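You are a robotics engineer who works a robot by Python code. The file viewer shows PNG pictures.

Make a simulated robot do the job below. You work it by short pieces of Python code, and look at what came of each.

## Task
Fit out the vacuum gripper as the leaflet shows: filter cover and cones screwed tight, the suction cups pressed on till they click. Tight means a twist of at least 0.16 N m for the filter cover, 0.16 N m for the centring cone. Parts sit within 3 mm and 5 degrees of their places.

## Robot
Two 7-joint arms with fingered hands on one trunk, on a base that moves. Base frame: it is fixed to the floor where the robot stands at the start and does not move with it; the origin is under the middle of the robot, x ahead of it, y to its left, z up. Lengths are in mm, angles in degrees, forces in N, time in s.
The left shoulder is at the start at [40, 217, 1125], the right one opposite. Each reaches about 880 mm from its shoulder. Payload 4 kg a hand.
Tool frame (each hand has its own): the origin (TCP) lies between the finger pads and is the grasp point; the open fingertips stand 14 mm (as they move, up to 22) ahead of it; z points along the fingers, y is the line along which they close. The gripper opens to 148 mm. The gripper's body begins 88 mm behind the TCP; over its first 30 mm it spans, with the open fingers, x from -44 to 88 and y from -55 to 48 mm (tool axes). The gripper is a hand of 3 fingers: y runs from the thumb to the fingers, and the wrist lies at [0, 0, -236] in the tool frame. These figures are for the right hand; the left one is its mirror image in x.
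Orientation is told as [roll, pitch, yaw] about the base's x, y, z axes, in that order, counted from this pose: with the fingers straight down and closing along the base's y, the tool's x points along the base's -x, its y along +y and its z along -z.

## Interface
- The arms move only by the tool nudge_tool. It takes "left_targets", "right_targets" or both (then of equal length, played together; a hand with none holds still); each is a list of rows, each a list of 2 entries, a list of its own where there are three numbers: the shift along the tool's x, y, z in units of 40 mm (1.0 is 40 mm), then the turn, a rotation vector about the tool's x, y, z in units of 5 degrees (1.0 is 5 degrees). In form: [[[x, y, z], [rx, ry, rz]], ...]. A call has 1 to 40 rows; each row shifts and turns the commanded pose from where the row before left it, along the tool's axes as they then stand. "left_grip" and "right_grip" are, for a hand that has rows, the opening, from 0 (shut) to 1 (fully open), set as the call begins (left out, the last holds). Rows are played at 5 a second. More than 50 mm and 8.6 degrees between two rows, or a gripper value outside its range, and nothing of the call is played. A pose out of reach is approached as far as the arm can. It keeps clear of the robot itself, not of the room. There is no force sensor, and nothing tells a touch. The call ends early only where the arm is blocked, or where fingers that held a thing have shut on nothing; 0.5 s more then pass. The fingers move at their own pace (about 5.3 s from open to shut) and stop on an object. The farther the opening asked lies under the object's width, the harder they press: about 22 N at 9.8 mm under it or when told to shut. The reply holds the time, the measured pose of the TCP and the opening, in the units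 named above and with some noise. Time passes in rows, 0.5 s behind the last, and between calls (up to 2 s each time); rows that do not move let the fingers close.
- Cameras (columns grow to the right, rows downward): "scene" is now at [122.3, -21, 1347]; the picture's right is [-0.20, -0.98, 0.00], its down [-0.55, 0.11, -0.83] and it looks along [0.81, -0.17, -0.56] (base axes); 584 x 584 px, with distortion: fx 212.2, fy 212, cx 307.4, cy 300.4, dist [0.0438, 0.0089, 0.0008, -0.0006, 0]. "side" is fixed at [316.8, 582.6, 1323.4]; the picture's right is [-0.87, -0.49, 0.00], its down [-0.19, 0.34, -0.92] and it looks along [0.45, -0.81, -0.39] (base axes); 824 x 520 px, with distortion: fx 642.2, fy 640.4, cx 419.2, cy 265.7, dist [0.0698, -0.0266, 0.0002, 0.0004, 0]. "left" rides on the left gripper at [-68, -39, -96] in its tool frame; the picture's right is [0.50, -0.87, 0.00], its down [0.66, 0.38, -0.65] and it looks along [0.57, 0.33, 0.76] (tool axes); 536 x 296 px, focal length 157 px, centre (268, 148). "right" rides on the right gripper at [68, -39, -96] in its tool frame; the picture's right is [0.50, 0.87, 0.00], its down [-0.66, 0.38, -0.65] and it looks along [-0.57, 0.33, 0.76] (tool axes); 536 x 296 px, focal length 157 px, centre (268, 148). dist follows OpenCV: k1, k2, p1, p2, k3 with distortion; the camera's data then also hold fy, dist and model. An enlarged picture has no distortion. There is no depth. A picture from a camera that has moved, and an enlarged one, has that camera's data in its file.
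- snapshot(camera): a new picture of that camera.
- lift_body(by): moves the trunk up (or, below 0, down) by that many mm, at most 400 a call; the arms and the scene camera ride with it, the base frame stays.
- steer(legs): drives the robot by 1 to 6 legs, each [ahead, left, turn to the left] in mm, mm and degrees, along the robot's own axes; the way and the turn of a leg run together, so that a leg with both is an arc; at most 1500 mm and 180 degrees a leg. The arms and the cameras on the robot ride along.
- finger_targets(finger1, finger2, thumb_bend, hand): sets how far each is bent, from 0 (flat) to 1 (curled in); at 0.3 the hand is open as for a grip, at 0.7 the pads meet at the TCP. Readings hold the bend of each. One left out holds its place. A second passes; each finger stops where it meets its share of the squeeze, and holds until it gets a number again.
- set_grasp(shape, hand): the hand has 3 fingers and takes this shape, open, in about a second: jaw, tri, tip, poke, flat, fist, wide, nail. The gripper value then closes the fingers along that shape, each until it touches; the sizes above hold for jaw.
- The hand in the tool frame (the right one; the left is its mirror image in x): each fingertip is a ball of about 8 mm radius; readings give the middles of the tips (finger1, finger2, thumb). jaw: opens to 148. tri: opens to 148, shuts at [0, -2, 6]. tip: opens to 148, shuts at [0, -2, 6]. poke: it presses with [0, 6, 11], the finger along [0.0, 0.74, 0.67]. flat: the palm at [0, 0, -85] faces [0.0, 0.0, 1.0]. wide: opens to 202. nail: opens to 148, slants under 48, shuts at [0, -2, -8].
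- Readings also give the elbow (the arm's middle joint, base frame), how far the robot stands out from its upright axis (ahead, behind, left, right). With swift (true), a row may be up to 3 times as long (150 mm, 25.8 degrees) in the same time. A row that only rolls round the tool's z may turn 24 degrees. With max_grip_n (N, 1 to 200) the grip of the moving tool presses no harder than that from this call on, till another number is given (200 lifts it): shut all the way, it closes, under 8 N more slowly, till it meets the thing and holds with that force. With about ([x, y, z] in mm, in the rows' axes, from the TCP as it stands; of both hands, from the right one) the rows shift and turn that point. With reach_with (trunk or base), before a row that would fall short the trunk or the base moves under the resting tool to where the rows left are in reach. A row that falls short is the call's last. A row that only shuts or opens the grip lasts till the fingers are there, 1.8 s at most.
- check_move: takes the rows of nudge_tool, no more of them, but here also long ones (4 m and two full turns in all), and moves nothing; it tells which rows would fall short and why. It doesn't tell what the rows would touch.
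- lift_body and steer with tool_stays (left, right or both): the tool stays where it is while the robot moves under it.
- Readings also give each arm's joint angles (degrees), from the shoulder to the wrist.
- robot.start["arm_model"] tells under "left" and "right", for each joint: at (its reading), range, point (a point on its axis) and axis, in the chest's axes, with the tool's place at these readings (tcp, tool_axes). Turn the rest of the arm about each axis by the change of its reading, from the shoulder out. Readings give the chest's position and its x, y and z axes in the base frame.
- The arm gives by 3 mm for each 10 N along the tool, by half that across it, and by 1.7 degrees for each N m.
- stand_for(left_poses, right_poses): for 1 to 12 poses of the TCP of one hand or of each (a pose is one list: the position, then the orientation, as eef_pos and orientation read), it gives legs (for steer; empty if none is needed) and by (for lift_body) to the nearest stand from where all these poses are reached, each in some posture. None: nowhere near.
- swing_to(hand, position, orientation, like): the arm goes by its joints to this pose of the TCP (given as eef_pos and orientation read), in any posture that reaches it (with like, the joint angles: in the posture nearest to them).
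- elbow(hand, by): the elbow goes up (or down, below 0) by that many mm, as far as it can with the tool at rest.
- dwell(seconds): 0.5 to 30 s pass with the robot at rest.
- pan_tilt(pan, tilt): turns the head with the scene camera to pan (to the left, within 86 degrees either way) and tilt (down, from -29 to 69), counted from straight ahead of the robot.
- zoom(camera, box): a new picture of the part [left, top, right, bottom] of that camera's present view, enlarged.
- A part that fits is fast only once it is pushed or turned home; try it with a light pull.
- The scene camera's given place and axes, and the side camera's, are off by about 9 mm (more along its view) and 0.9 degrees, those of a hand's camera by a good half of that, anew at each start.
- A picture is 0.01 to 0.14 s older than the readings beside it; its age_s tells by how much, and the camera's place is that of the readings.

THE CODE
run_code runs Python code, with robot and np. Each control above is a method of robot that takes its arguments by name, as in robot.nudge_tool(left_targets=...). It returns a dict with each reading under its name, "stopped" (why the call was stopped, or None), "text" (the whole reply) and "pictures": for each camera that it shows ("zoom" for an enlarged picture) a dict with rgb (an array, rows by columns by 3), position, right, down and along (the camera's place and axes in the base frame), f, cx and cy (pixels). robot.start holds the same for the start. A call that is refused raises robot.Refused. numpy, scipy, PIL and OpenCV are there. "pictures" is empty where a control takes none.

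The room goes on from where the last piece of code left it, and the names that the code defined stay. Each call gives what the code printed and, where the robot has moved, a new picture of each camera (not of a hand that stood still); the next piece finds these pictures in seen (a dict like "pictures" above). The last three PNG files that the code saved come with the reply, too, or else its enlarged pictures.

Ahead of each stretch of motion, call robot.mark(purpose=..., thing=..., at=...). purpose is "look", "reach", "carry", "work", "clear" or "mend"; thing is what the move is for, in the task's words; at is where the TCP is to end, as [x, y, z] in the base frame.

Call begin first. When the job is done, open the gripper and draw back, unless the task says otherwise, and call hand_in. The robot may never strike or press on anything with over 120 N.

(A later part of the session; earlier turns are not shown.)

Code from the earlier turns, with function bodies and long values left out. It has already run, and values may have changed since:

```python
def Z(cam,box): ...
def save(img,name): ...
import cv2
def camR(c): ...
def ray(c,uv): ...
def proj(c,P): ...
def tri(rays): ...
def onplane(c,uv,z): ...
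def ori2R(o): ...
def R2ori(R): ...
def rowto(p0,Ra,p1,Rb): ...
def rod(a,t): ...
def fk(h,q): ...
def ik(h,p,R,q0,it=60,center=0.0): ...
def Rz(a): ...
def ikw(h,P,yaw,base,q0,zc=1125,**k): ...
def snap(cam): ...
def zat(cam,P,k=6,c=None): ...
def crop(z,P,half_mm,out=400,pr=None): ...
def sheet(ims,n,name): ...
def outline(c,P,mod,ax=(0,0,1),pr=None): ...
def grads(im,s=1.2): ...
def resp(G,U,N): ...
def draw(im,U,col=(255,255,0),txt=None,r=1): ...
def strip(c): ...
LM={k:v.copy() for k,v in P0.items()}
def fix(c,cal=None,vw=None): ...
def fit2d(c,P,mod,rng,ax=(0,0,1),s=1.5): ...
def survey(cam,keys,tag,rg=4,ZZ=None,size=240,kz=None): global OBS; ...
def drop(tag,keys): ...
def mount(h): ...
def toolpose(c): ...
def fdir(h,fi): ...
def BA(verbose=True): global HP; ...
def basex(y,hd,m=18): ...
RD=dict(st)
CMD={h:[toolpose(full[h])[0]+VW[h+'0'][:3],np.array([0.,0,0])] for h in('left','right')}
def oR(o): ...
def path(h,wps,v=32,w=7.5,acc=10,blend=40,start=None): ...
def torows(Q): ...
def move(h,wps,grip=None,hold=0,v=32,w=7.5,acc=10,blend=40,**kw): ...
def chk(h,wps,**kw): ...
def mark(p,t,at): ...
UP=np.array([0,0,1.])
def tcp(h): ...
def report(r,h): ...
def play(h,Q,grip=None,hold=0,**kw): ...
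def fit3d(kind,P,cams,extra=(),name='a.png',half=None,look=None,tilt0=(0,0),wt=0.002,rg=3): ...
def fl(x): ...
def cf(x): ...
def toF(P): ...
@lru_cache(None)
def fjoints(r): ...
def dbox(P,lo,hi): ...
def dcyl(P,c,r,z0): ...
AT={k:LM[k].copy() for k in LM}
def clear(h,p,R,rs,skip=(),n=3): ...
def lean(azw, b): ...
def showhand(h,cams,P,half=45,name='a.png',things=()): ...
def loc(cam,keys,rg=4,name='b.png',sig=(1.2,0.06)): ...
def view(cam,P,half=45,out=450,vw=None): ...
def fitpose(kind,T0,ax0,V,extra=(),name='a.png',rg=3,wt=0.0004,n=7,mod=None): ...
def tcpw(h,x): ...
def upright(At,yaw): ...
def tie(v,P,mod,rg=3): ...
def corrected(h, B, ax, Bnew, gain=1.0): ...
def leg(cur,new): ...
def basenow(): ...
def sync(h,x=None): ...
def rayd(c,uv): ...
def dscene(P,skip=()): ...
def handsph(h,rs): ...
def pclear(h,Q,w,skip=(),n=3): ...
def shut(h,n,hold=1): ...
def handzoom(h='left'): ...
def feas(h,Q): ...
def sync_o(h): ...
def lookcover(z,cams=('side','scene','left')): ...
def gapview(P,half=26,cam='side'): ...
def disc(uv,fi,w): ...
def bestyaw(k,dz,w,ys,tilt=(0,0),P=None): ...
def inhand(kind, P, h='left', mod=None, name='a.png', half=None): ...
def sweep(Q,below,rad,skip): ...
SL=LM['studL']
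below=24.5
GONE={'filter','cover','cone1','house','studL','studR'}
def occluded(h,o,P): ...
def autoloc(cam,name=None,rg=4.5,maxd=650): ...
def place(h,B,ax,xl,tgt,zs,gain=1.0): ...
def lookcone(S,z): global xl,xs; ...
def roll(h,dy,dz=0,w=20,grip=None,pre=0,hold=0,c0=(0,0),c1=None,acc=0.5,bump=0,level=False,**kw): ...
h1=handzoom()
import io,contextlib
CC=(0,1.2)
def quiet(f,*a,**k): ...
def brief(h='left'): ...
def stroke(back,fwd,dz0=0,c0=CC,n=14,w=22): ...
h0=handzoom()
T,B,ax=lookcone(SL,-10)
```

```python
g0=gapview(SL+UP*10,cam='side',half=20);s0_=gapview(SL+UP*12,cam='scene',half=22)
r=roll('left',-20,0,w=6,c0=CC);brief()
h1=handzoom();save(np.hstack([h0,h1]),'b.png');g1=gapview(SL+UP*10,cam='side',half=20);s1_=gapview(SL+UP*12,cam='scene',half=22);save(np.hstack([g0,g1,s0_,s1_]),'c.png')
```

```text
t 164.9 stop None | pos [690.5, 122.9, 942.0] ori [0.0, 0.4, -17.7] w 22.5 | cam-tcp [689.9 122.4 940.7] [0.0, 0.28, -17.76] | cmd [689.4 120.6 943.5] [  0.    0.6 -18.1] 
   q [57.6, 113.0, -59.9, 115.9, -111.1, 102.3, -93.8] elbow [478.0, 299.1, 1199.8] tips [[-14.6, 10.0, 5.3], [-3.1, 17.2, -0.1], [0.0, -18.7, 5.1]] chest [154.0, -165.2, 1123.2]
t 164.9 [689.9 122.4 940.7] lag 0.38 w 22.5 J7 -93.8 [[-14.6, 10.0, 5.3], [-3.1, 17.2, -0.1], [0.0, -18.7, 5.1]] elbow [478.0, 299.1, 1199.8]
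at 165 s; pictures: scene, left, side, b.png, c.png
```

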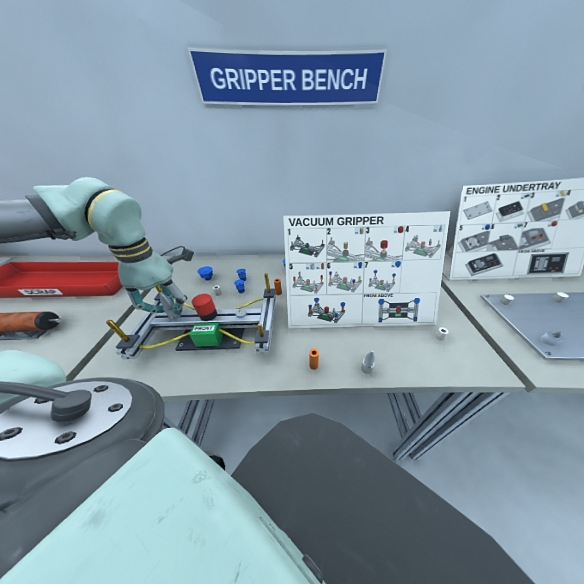

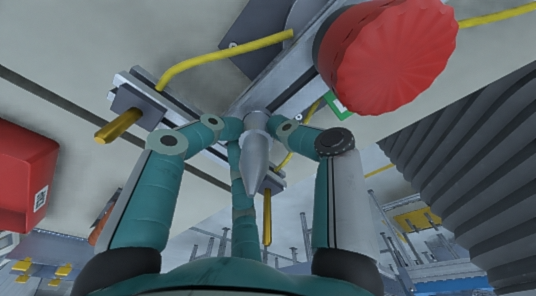

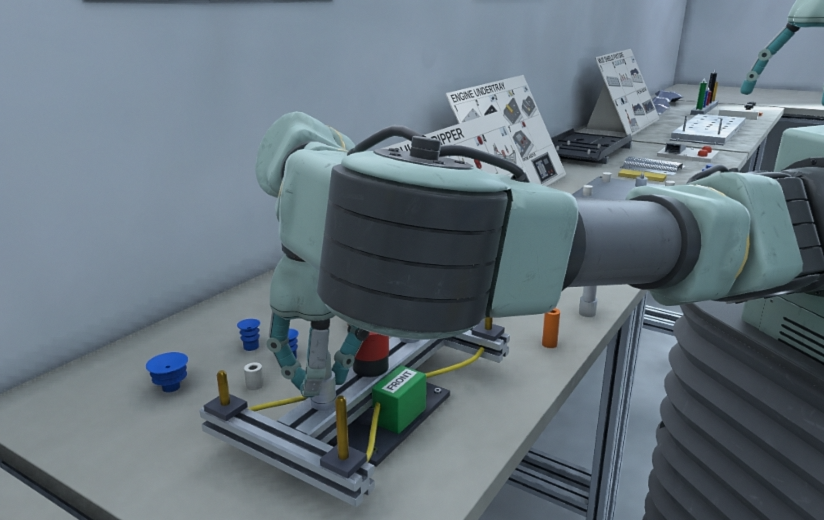

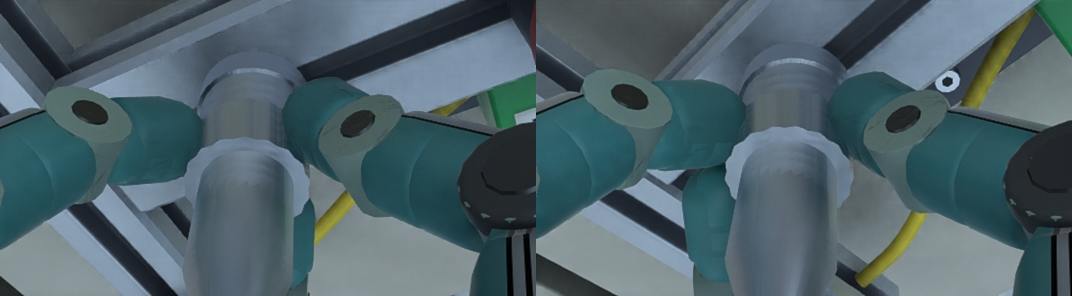

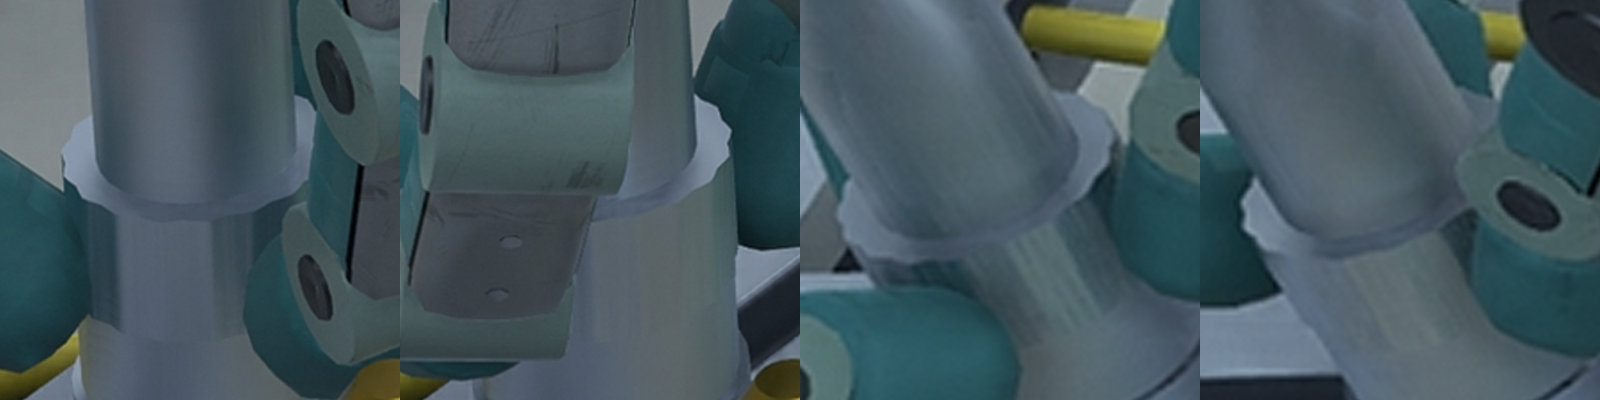

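```python
def knurl(S,cam='left',vw=None,N=None,zk=16.2,r0=13.2):
    P=S+UP*zk;v=view(cam,P,20,out=600,vw=vw)
    g=np.arange(-18,18,0.08);X,Y=np.meshgrid(g,g);U=proj(v,P+np.stack([X,-Y,0*X],-1)).astype(np.float32)
    top=cv2.remap(v['rgb'],U[...,0],U[...,1],cv2.INTER_CUBIC)
    a0=np.arctan2(*(v['position']-P)[1::-1]);th=a0+np.radians(np.arange(-115,115,0.5));rr=np.arange(r0-1.6,r0+1.6,0.02)
    U=proj(v,P+np.stack([np.outer(np.cos(th),rr),np.outer(np.sin(th),rr),np.zeros((len(th),len(rr)))],-1)).astype(np.float32)
    pol=cv2.GaussianBlur(cv2.remap(v['rgb'].astype(np.float32)[...,[0,2]].mean(-1),U[...,0],U[...,1],cv2.INTER_CUBIC),(0,0),sigmaX=4,sigmaY=1)
    d=-np.diff(pol,axis=1);e=rr[d.argmax(1)];w0=np.clip(d.max(1),0,None);w0=np.minimum(w0/np.median(w0),1.3);res=[]
    for n in([N] if N else range(12,26)):
        A=np.c_[np.ones_like(th),np.cos(th),np.sin(th),np.cos(n*th),np.sin(n*th)];w=w0.copy()
        for it in range(8):c=np.linalg.lstsq(A*w[:,None],e*w,rcond=None)[0];w=w0/(1+((e-A@c)/.2)**2)
        res.append((round(float(np.hypot(c[3],c[4])),3),n,round(float(np.degrees(np.arctan2(c[4],c[3]))/n),1),c[:3]))
    b=max(res,key=lambda x:x[0]);print('knurl',cam,b)
    return draw(top,np.c_[(e*np.cos(th)+18)/.08,(18-e*np.sin(th))/.08][::3],r=0.8),b[2]
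xl=autoloc('left');xs=autoloc('scene')
k0,_=knurl(SL,'left',xl);k1,_=knurl(SL,'scene',xs);save(np.hstack([k0,k1]),'a.png')
print(R2ori(tcpw('left',xl)[1]).round(3).tolist())
```

```text
left29 [-0.45, -0.33, 1.19, 0.01, -0.03, 0.03] {'pinBL': 0.1, 'pinFL': 0.1}
scene30 [0.82, -0.4, -0.53, 0.02, 0.03, 0.03] {'pinBL': 1.0, 'pinBR': 0.0, 'pinFL': 0.1, 'pinFR': 0.1, 'bigL': 0.1, 'bigR': 0.8, 'smB': 0.2, 'smF': 0.2, 'whiteL': 0.1, 'orB': 0.1, 'orF': 0.1, 'cone2': 0.0, 'whiteR': 0.1}
knurl left (0.2, 18, 3.3, array([13.3, -0.5, -0. ]))
knurl scene (0.181, 18, 4.9, array([13.2, -0.3, -0.3]))
[0.023, 0.255, -17.727]
at 165 s; pictures: a.png
```

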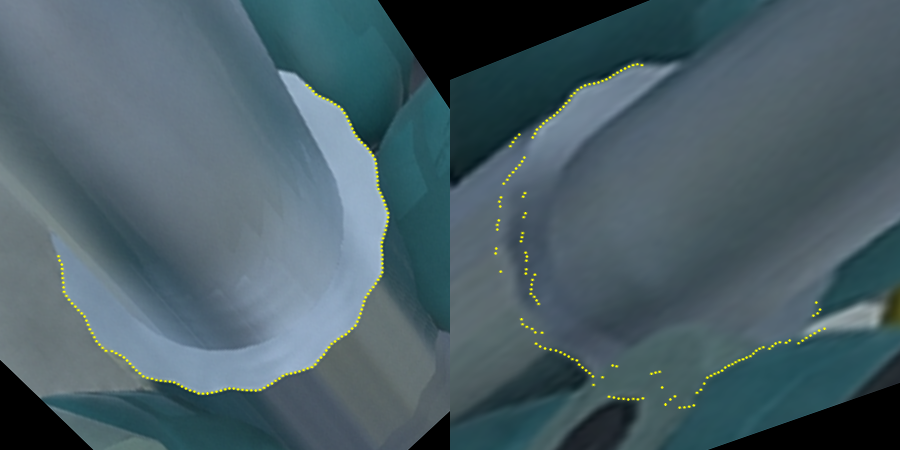

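```python
zc_=fix(dict(Z('left',[200,95,320,175]),cam='left'));pn,Rn=tcp('left');Rp=ori2R([0.16,0.39,2.04]);pp=np.array([690.7,119.9,941.5]);D=Rp@Rn.T
old=dict(zc_,rgb=h0,position=pp+D@(zc_['position']-pn),right=D@zc_['right'],down=D@zc_['down'],along=D@zc_['along'])
_v=view;view=lambda *a,**k:old
k0,_=knurl(SL,N=18);view=_v
def still(h,grip,hold=0,**kw):
    x=np.r_[CMD[h][0],CMD[h][1]];return play(h,np.array([x,x]),grip=grip,hold=hold,**kw)
r=still('left',35)
def state(S):
    global xl
    xl=quiet(autoloc,'left');p,R=tcpw('left',xl);c=R.T@(S+UP*6-p);k,ph=quiet(knurl,S,'left',xl,18);tp=np.array(RD['left_fingertips'])[:,:2]
    print('yaw %.2f lag %.2f knurl %.1f'%(R2ori(R)[2],(R2ori(R)[2]-CMD['left'][1][2]+180)%360-180,ph),'tcp-cmd',p-CMD['left'][0],'cone in tool',c[:2],'tips',tp.ravel(),'dist',np.linalg.norm(tp-c[:2],axis=1),'w',RD['left_gripper_width']);return k
k1=state(SL);save(np.hstack([k0,k1]),'a.png')
```

```text
knurl left (0.2, 18, -8.9, array([13.3, -0.3,  0.1]))
t 166.3 stop None | pos [690.0, 121.5, 941.4] ori [-0.1, 0.5, -18.2] w 34.6 | cam-tcp [689.4 121.2 942. ] [-0.11, 0.46, -18.1] | cmd [689.4 120.6 943.5] [  0.    0.6 -18.1] 
   q [57.5, 112.9, -59.8, 115.9, -110.9, 102.3, -94.3] elbow [478.0, 299.1, 1199.8] tips [[-22.2, 13.2, 5.8], [20.9, 13.5, 6.2], [-0.5, -25.3, 6.1]] chest [155.0, -166.3, 1122.5]
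yaw -18.10 lag 0.03 knurl 4.1 tcp-cmd [ 0.1 -0.2 -1.5] cone in tool [0.1 1.3] tips [-22.2  13.2  20.9  13.5  -0.5 -25.3] dist [25.3 24.2 26.6] w 34.6
at 166 s; pictures: scene, left, side, a.png
```

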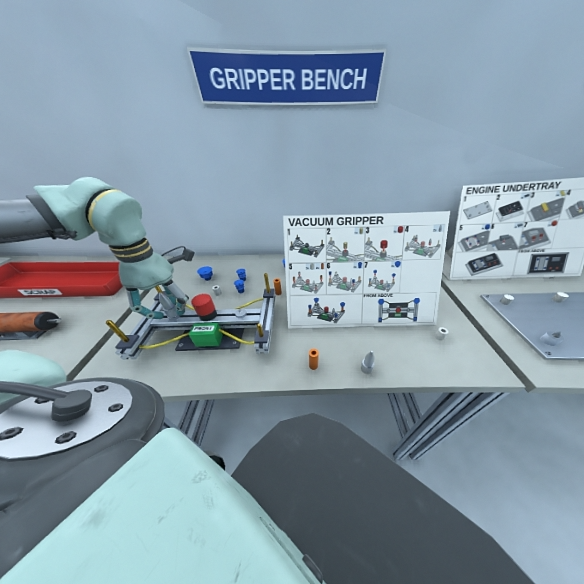

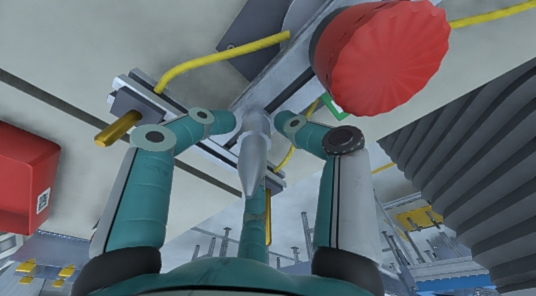

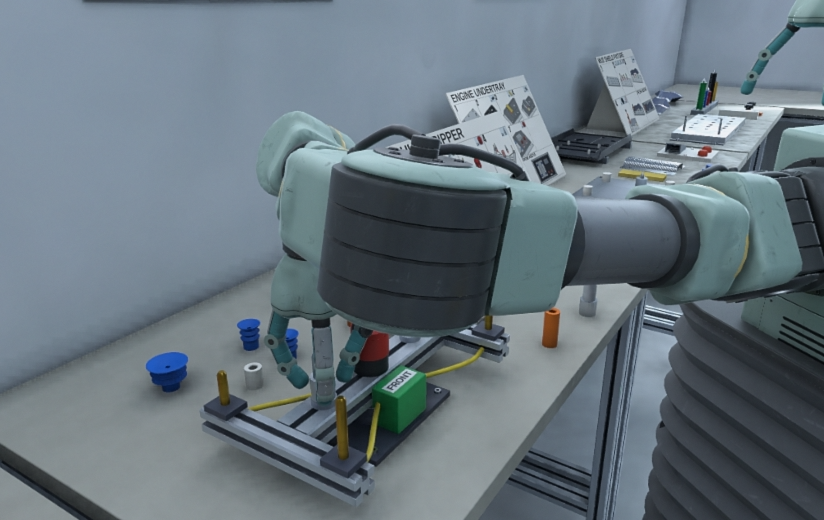

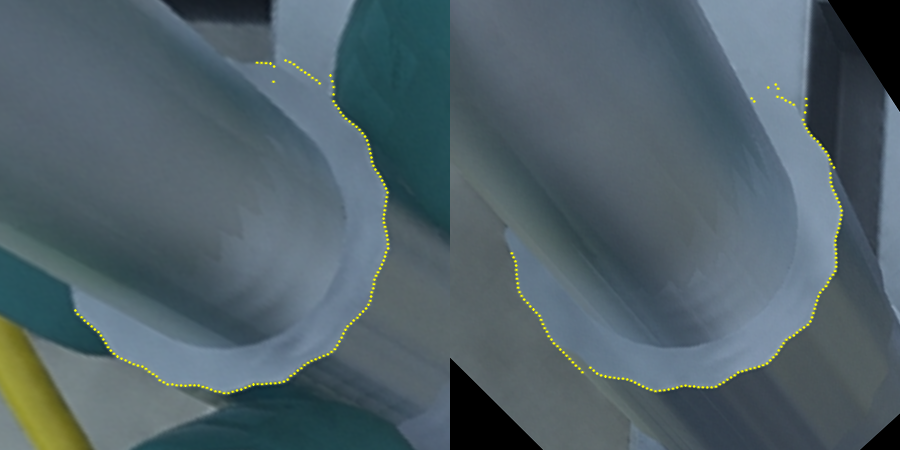

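```python
quiet(shut,'left',14,hold=1);state(SL)
quiet(roll,'left',-26,0,w=6,c0=CC);k1=state(SL);print(RD['left_joint angles']);save(np.hstack([k1[:296],handzoom()]),'a.png')
```

```text
yaw -18.21 lag -0.08 knurl 3.1 tcp-cmd [ 0.2 -0.6 -2.1] cone in tool [0.3 1.6] tips [-17.1   9.1  17.1   9.   -0.8 -18.7] dist [18.9 18.3 20.4] w 23.2
yaw -43.35 lag 0.79 knurl 3.0 tcp-cmd [-0.5 -0.1 -2.2] cone in tool [-0.4  1.6] tips [-14.2  13.3  17.6   5.8  -0.3 -16.8] dist [18.1 18.5 18.4] w 23.0
[53.8, 113.9, -58.2, 115.8, -108.3, 99.3, -118.8]
at 170 s; pictures: scene, left, side, a.png
```

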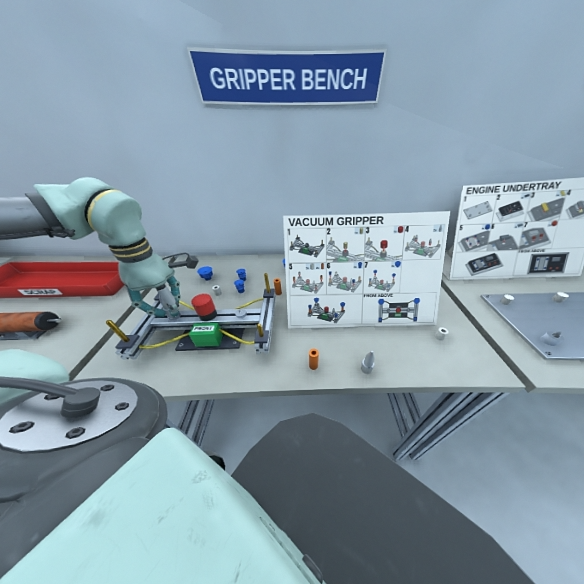

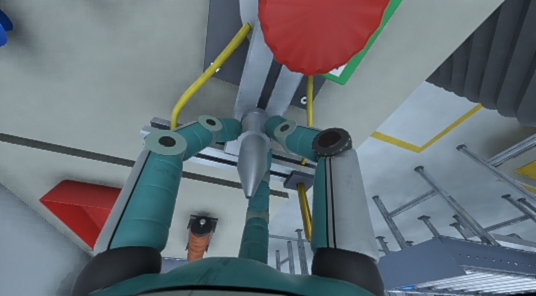

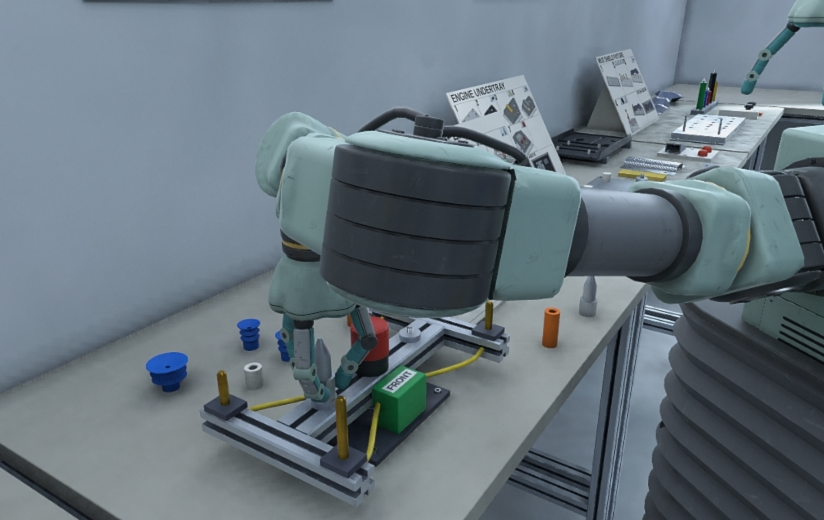

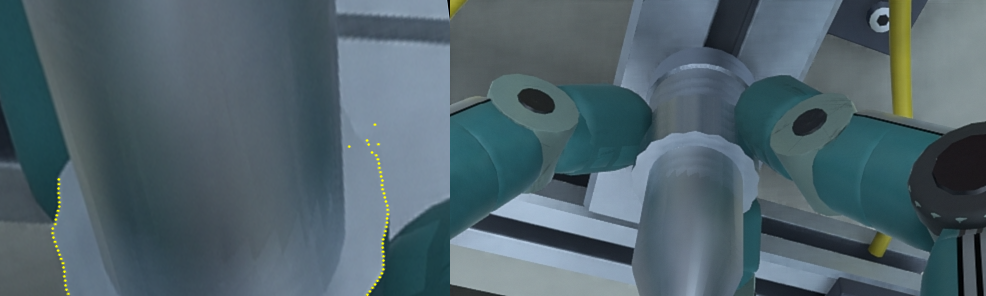

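```python
mark('clear','centring cone',SL+UP*100)
r=still('left',35);state(SL)
```

```text
t 171.1 stop None | pos [688.6, 120.6, 941.6] ori [-0.5, 0.4, -43.8] w 36.5 | cam-tcp [688.4 119.6 942.6] [-0.53, 0.48, -43.81] | cmd [688.9 120.8 943.5] [  0.    0.6 -44.1] 
   q [53.7, 113.9, -58.0, 115.8, -108.2, 99.4, -119.2] elbow [474.2, 297.0, 1213.1] tips [[-20.6, 13.1, 5.7], [22.0, 12.1, 5.7], [0.1, -25.7, 6.1]] chest [154.9, -166.4, 1122.5]
yaw -43.81 lag 0.33 knurl 3.1 tcp-cmd [-0.4 -1.2 -1. ] cone in tool [0.4 2.4] tips [-20.6  13.1  22.   12.1   0.1 -25.7] dist [23.6 23.7 28.1] w 36.5
at 171 s; pictures: scene, left, side, 863_zoom.png, 866_zoom.png
```

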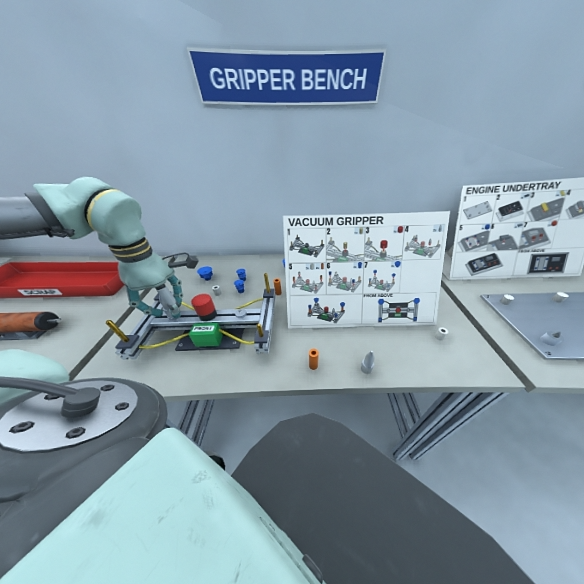

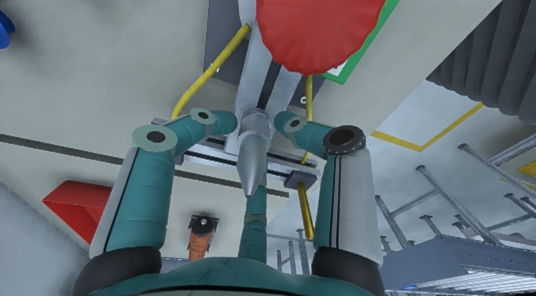

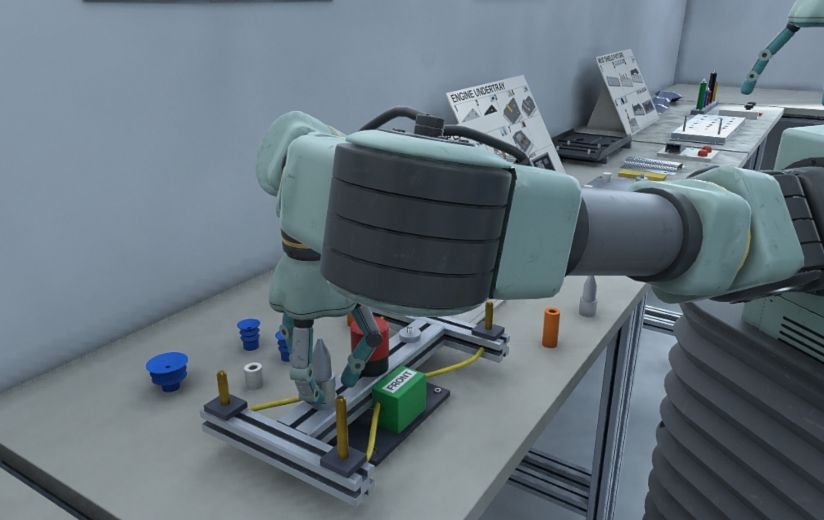

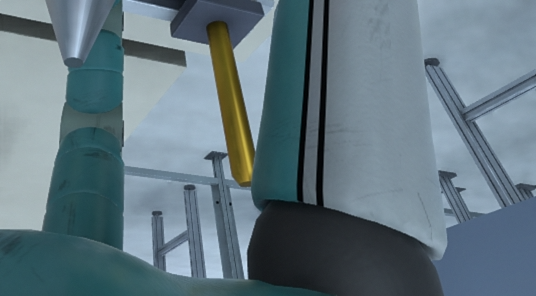

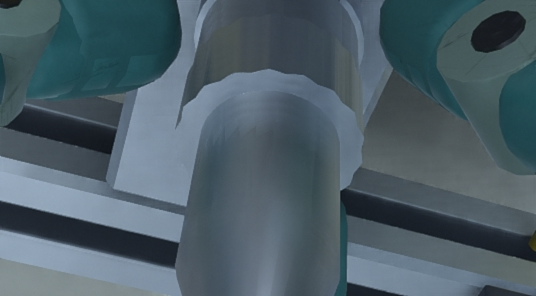

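```python
AT['cone1']=SL+UP*62.2
r=robot.lift_body(by=55);report(r,'left');xl=autoloc('left');sync('left',xl)
bestyaw('cone2',-48,40,range(60,181,15))
K=LM['cone2'];pc,oc=CMD['left']
Q=path('left',[(np.r_[pc[:2],1045],-40),([600,-170,1020],60),(np.r_[K[:2],990],128),(K-UP*20,135)],v=34,w=8.3,acc=10,blend=[22,80,45])
print(len(Q),pclear('left',Q,38,['table']));assert feas('left',Q)
mark('reach','centring cone',K-UP*47.5)
r=play('left',Q,grip=40);x=inhand('cone',K)
```

```text
t 172.5 stop None | pos [688.8, 119.5, 996.9] ori [-0.5, 0.4, -43.8] w 36.7 | cam-tcp [689.6 119.8 997.6] [-0.6, 0.43, -43.79] | cmd [688.9 120.8 943.5] [  0.    0.6 -44.1] 
   q [55.4, 113.4, -59.1, 115.8, -109.3, 100.3, -119.4] elbow [475.9, 298.0, 1260.9] tips [[-22.2, 13.0, 5.3], [22.0, 12.1, 5.7], [0.1, -25.7, 6.1]] chest [154.7, -166.5, 1178.6]
left35 [-0.56, -0.07, -1.16, -0.0, -0.02, 0.05] {'pinFL': 0.1, 'bigL': 0.1}
sync by [ 0.1 -1.1 52.9]
60 [(50.8, 'orF', 3), (89.7, 'leafstand', 33)] | 75 [(57.3, 'orF', 3), (86.5, 'leafstand', 33)] | 90 [(63.1, 'orF', 43), (85.8, 'leafstand', 33)] | 105 [(56.8, 'orF', 43), (87.7, 'leafstand', 33)] | 120 [(57.4, 'orF', 43), (92.1, 'leafstand', 33)] | 135 [(64.8, 'orF', 43), (98.6, 'leafstand', 33)] | 150 [(55.9, 'orF', 29), (102.8, 'leafstand', 20)] | 165 [(50.3, 'orF', 29), (95.3, 'leafstand', 20)] | 180 [(50.8, 'orF', 29), (89.7, 'leafstand', 20)] | 
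28 [(3.4, 'cone1', 24), (5.0, 'cone2', 11), (39.0, 'cover', 36)]
t 179.1 stop None | pos [528.8, -351.3, 900.2] ori [-0.2, -0.1, 134.9] w 40.9 | cam-tcp [ 527.9 -351.3  899.3] [-0.17, -0.09, 134.72] | cmd [ 530.1 -352.9  901.6] [  0.   0. 135.] 
   q [72.7, 29.6, -76.3, 119.4, -146.1, 127.0, 126.5] elbow [665.9, -108.7, 1088.8] tips [[-24.4, 14.3, 6.6], [23.7, 13.0, 4.4], [0.2, -28.2, 6.0]] chest [154.9, -169.9, 1178.2]
true tcp [ 528.9 -350.5  899.5] cmd [ 530.1 -352.9  901.6]
at 179 s; pictures: scene, right, left, side, a.png
```

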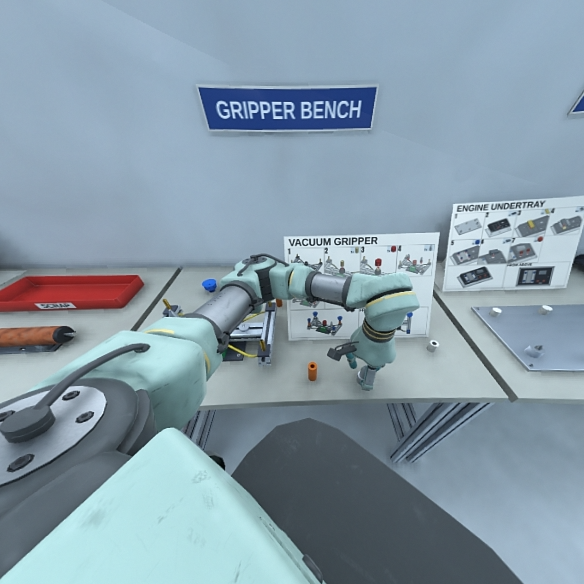

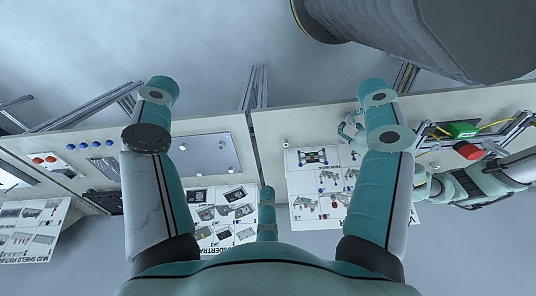

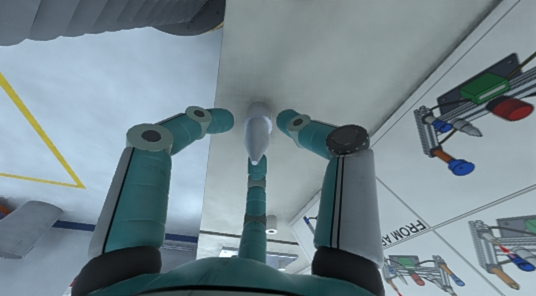

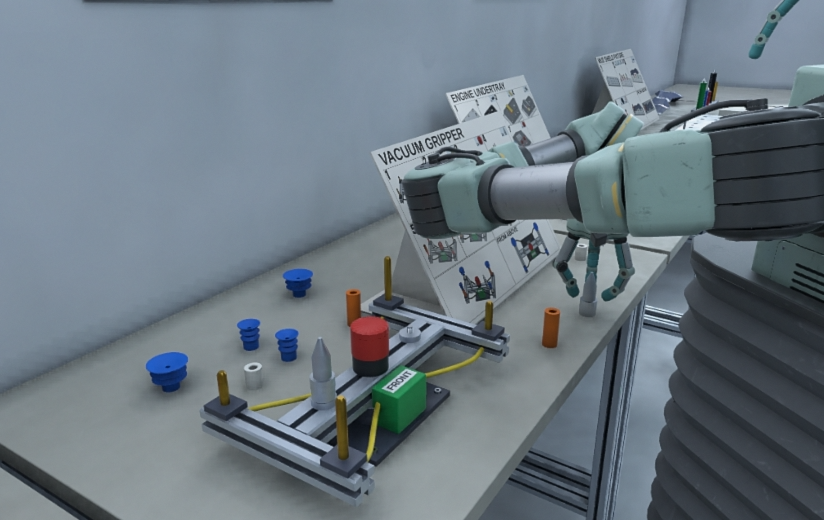

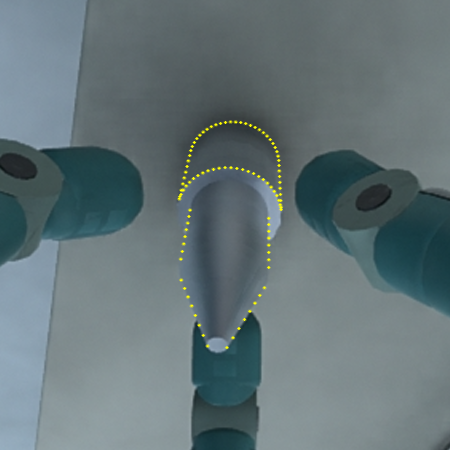

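```python
sync('left',x);GONE.add('cone2')
quiet(move,'left',[(K-UP*47.5-oR([0,0,135])@[0,1,0],135)],v=12,acc=6)
r=shut('left',12,hold=1);h0=handzoom()
assert 19<RD['left_gripper_width']<29
SR=LM['studR']
pe=SR+UP*(below+6)-oR([0,0,212])@[0,2,0]
Q=path('left',[(np.r_[K[:2]+[6,14],1015],142),(np.r_[pe[:2],1020],208),(pe,212)],v=28,w=8,acc=7,blend=[60,30])
print(len(Q),pclear('left',Q,24,['table','cone2']),sweep(Q,below,13,['cone2']));assert feas('left',Q)
mark('carry','centring cone',SR+UP*(below-5))
r=play('left',Q);h1=handzoom();save(np.hstack([h0,h1]),'b.png')
T,B,ax=lookcone(SR,6)
```

```text
sync by [-1.1  2.5 -2.1]
t 181.8 stop None | pos [531.0, -352.9, 873.7] ori [-0.2, -0.1, 134.9] w 23.6 | cam-tcp [ 531.2 -353.8  874. ] [-0.2, -0.15, 134.64] | cmd [ 530.8 -352.2  874.1] [  0.   0. 135.] 
   q [69.9, 29.7, -77.6, 117.9, -148.1, 124.4, 126.3] elbow [661.9, -107.0, 1074.6] tips [[-16.3, 8.9, 5.8], [17.7, 8.6, 4.7], [-0.6, -18.8, 5.7]] chest [154.9, -170.0, 1178.2]
23 [(19.8, 'studR', 24), (24.1, 'cover', 32), (25.9, 'padR', 24)] [(9.2, 'studR'), (16.0, 'padR'), (24.8, 'beam')]
t 187.3 stop None | pos [679.1, -44.3, 960.5] ori [0.1, 0.3, -148.0] w 24.0 | cam-tcp [679.8 -45.  961. ] [0.18, 0.41, -148.05] | cmd [679.5 -46.3 960.3] [  0.   0. 212.] 
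   q [64.9, 86.8, -59.7, 126.0, -127.7, 116.7, 161.9] elbow [592.8, 220.4, 1174.2] tips [[-16.3, 8.9, 5.8], [17.7, 8.6, 4.7], [0.0, -17.8, 5.4]] chest [155.8, -167.6, 1178.3]
left36 [-0.41, 0.16, 0.31, 0.02, 0.05, 0.06] {'pinBL': 0.1, 'pinBR': 0.1, 'bigR': 0.2, 'smB': 0.2, 'smF': 0.1, 'orB': 0.3}
scene37 [1.19, 0.03, -0.51, -0.0, 0.04, -0.01] {'pinBL': 0.2, 'pinBR': 0.1, 'pinFL': 0.2, 'pinFR': 0.1, 'bigL': 0.3, 'bigR': 1.0, 'whiteL': 5.9, 'orB': 0.2, 'orF': 0.1, 'whiteR': 0.1}
cone top [ 679.   -45.5 1009.1] bottom [680.8 -45.3 937.2] lean [-1.4 -0.2]
  bottom - studR [0.2 2.7 7.3]
tcp [679.3 -44.8 961.3] [0.13, 0.38, -147.99] bottom in tool [ 0.8  1.2 24.1]
at 187 s; pictures: scene, left, side, b.png, a.png
```

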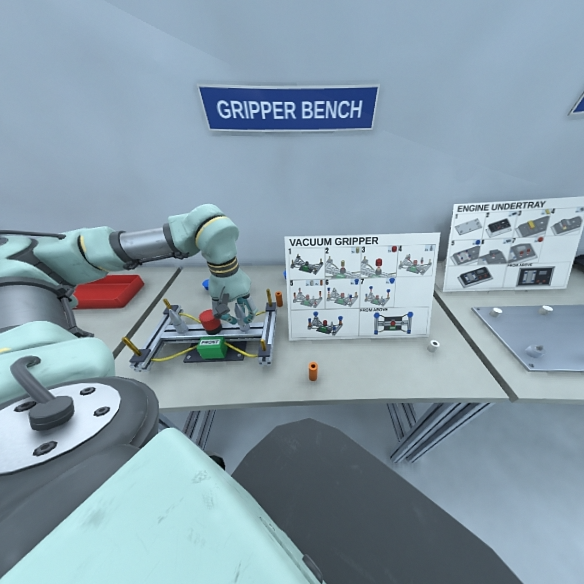

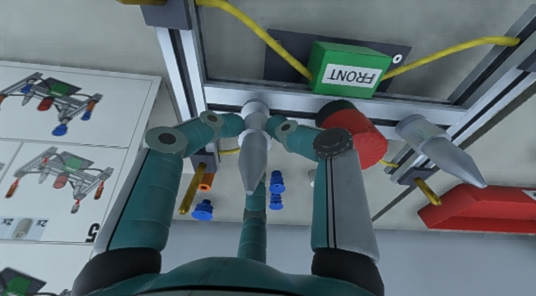

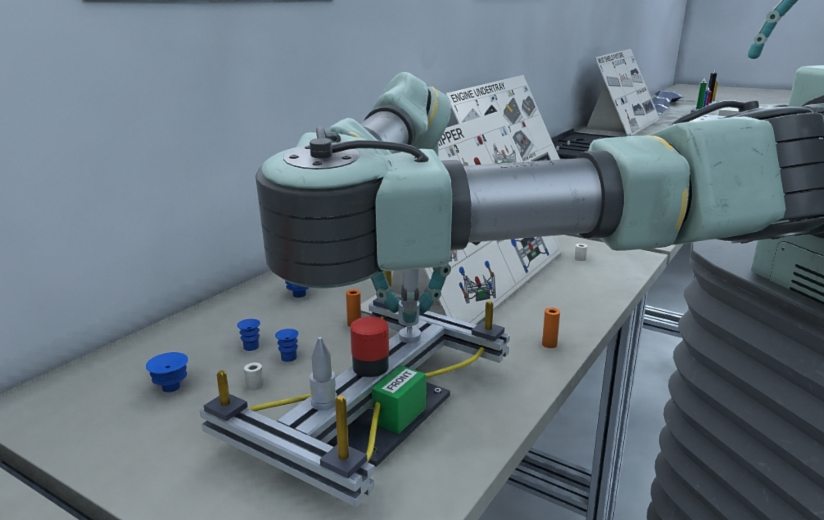

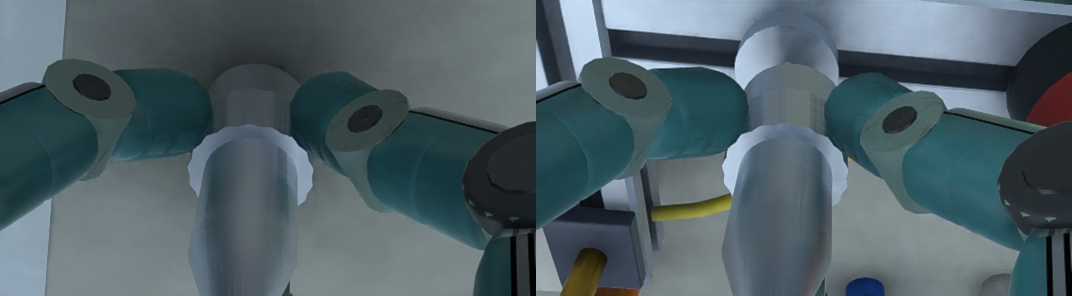

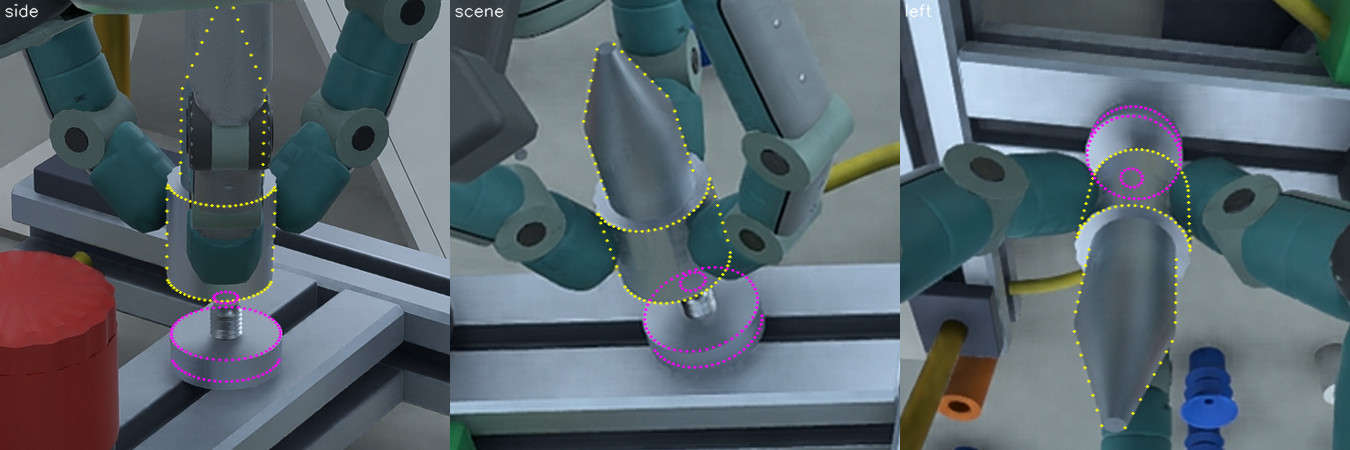

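```python
wp,Bt,At=place('left',B,ax,xl,SR,[2.5,-7.5],gain=0.5)
r=move('left',wp,v=3,acc=2.5,blend=0.5)
T,B,ax=lookcone(SR,-5)
assert abs(B[2]-SR[2]+5)<0.8 and np.linalg.norm((B-SR)[:2])<0.8
mark('work','centring cone',SR+UP*14)
r=roll('left',-330,-1,w=22,c0=(0.5,1.2))
T,B,ax=lookcone(SR,-6.1)
```

```text
sync by [-0.2  1.6  0.9]
t 189.0 stop None | pos [680.3, -47.7, 949.1] ori [-0.4, -0.4, -148.0] w 23.8 | cam-tcp [679.7 -48.5 948. ] [-0.48, -0.53, -147.88] | cmd [679.5 -47.4 946.4] [  0.    0.3 212. ] 
   q [63.3, 85.9, -60.4, 125.2, -127.4, 114.8, 162.8] elbow [595.6, 219.6, 1169.7] tips [[-16.0, 9.1, 5.0], [17.7, 8.6, 4.7], [0.0, -17.8, 5.4]] chest [155.9, -167.2, 1178.3]
left38 [-0.47, 0.42, 0.74, 0.02, -0.03, 0.01] {'pinBL': 0.0, 'pinBR': 0.1, 'bigR': 0.1, 'smB': 0.1, 'smF': 0.1, 'orB': 0.2}
scene39 [1.07, -0.17, -0.66, 0.01, 0.03, -0.0] {'pinBL': 0.2, 'pinBR': 0.1, 'pinFL': 0.2, 'pinFR': 0.1, 'bigL': 0.1, 'bigR': 0.6, 'orB': 0.3, 'orF': 0.1, 'whiteR': 0.2}
cone top [680.5 -48.  996.9] bottom [680.4 -48.  924.9] lean [ 0.1 -0. ]
  bottom - studR [-0.2  0.1 -4.9]
tcp [679.3 -48.1 948.7] [-0.49, -0.49, -147.88] bottom in tool [ 1.2  0.7 23.8]
t 192.8 stop None | pos [679.3, -48.5, 947.6] ori [-0.3, -0.1, -117.6] w 24.1 | cam-tcp [679.5 -49.  947.8] [-0.33, -0.23, -117.74] | cmd [679.2 -48.1 945.4] [   0.     0.3 -118. ] 
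   q [67.2, 86.2, -64.9, 125.5, -126.8, 113.4, -166.1] elbow [593.8, 217.9, 1172.3] tips [[-14.7, 10.7, 4.8], [17.8, 8.8, 5.0], [0.5, -17.4, 5.0]] chest [155.5, -167.1, 1178.3]
left40 [-1.31, 0.76, -0.57, 0.01, 0.03, 0.03] {'pinFL': 0.0, 'bigL': 1.0, 'bigR': 1.4, 'smB': 0.1, 'smF': 0.1}
scene41 [1.2, 0.05, -0.42, -0.0, 0.05, -0.0] {'pinBL': 0.1, 'pinBR': 0.2, 'pinFL': 0.2, 'pinFR': 0.2, 'bigL': 0.2, 'bigR': 1.0, 'smF': 6.7, 'orB': 0.1, 'orF': 0.1, 'whiteR': 0.1}
cone top [680.1 -47.7 995.8] bottom [680.2 -47.8 923.8] lean [-0.   0.1]
  bottom - studR [-0.4  0.2 -6. ]
tcp [678.1 -48.2 947.2] [-0.36, -0.23, -117.71] bottom in tool [ 1.4  1.8 23.4]
at 193 s; pictures: scene, left, side, a.png
```

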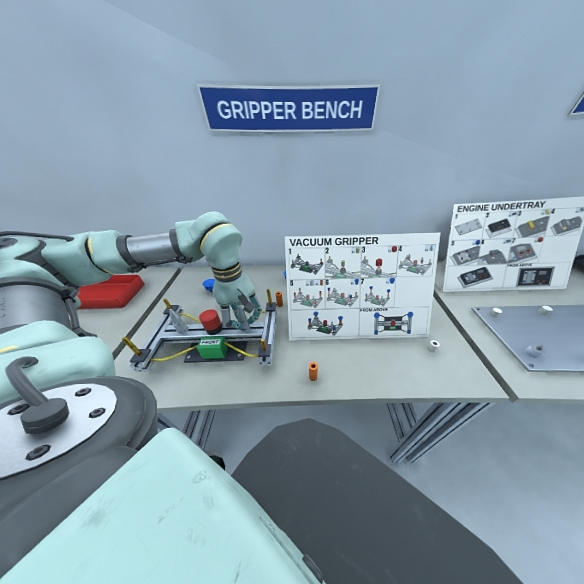

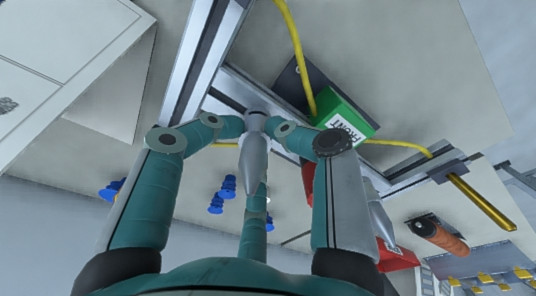

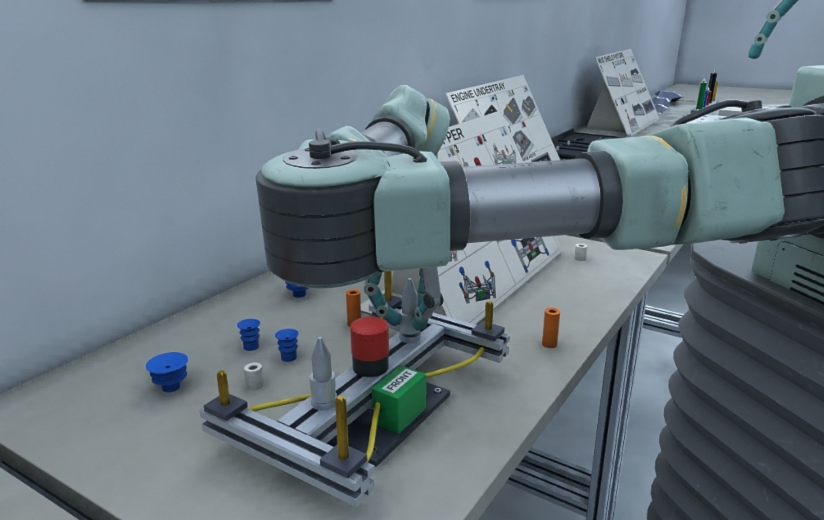

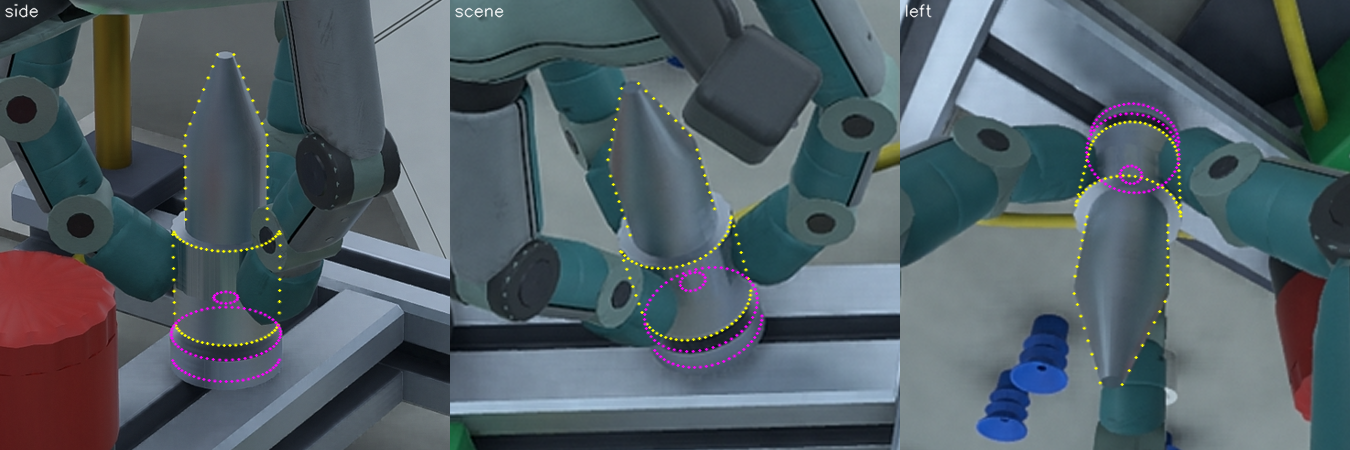

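```python
stroke(330,330,2.8,(1.0,1.5),n=12);stroke(330,330,n=12);stroke(330,330,n=12)
T,B,ax=lookcone(SR,-9.5)
assert abs(B[2]-SR[2]+9.45)<0.35
stroke(300,148,0.5,n=14,w=14)
k1=state(SR);save(np.hstack([k1[:296],handzoom()]),'b.png')
```

```text
t 197.8 [679.3 -49.4 947.9] lag 0.22 w 35.8 J7 162.3 [[-22.0, 13.3, 5.9], [22.1, 12.0, 5.1], [0.2, -25.2, 6.0]] elbow [594.1, 216.6, 1165.1]
t 203.0 [680.3 -50.1 946. ] lag -0.06 w 23.2 J7 -166.9 [[-14.9, 8.7, 5.0], [17.1, 9.8, 5.9], [-0.4, -19.1, 5.9]] elbow [592.4, 217.7, 1168.7]
t 208.0 [679.7 -49.9 946.6] lag 0.04 w 34.4 J7 161.7 [[-21.6, 11.4, 6.8], [22.4, 10.8, 6.4], [0.0, -25.4, 6.0]] elbow [594.5, 218.7, 1159.1]
t 213.2 [680.  -48.3 944.9] lag 0.02 w 20.7 J7 -166.9 [[-14.8, 8.5, 4.3], [17.4, 9.0, 5.3], [-0.2, -18.2, 5.8]] elbow [597.1, 219.7, 1166.9]
t 218.3 [680.3 -49.8 946.1] lag 0.36 w 34.2 J7 161.2 [[-20.6, 13.4, 6.0], [21.4, 11.9, 5.7], [-0.5, -25.8, 5.4]] elbow [595.2, 217.8, 1152.5]
t 223.3 [679.2 -49.3 943.3] lag 0.02 w 23.1 J7 -166.8 [[-15.5, 10.9, 5.8], [17.1, 10.0, 5.0], [-0.5, -17.8, 5.2]] elbow [595.4, 217.9, 1165.6]
left42 [0.57, 1.62, -0.97, -0.03, -0.01, 0.07] {'bigR': 0.2, 'smB': 0.1, 'smF': 0.1}
scene43 [1.24, -0.25, -0.6, 0.01, 0.05, 0.01] {'pinBL': 0.1, 'pinBR': 0.1, 'pinFL': 0.2, 'pinFR': 0.2, 'bigL': 0.1, 'bigR': 0.9, 'smF': 5.7, 'orB': 0.1, 'orF': 0.0, 'whiteR': 0.1}
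cone top [680.1 -48.  992.4] bottom [680.8 -47.5 920.4] lean [-0.5 -0.3]
  bottom - studR [ 0.2  0.5 -9.4]
tcp [679.8 -47.6 942.3] [-0.5, -0.15, -117.89] bottom in tool [ 0.6  1.  21.9]
t 228.0 [680.7 -48.4 944.9] lag 0.13 w 35.2 J7 131.0 [[-22.4, 13.3, 6.2], [21.2, 12.3, 5.6], [-0.3, -25.1, 6.1]] elbow [592.8, 219.5, 1156.3]
t 232.5 [680.2 -49.2 942.7] lag 0.27 w 23.3 J7 -15.6 [[-12.7, 14.1, 5.1], [17.9, 6.0, 4.9], [0.0, -17.8, 4.9]] elbow [594.5, 216.4, 1158.9]
yaw 34.29 lag 0.28 knurl -7.9 tcp-cmd [-0.6 -0.8 -2.7] cone in tool [-0.5  1.6] tips [-12.7  14.1  17.9   6.    0.  -17.8] dist [17.5 18.9 19.4] w 23.3
at 233 s; pictures: scene, left, side, a.png, b.png
```

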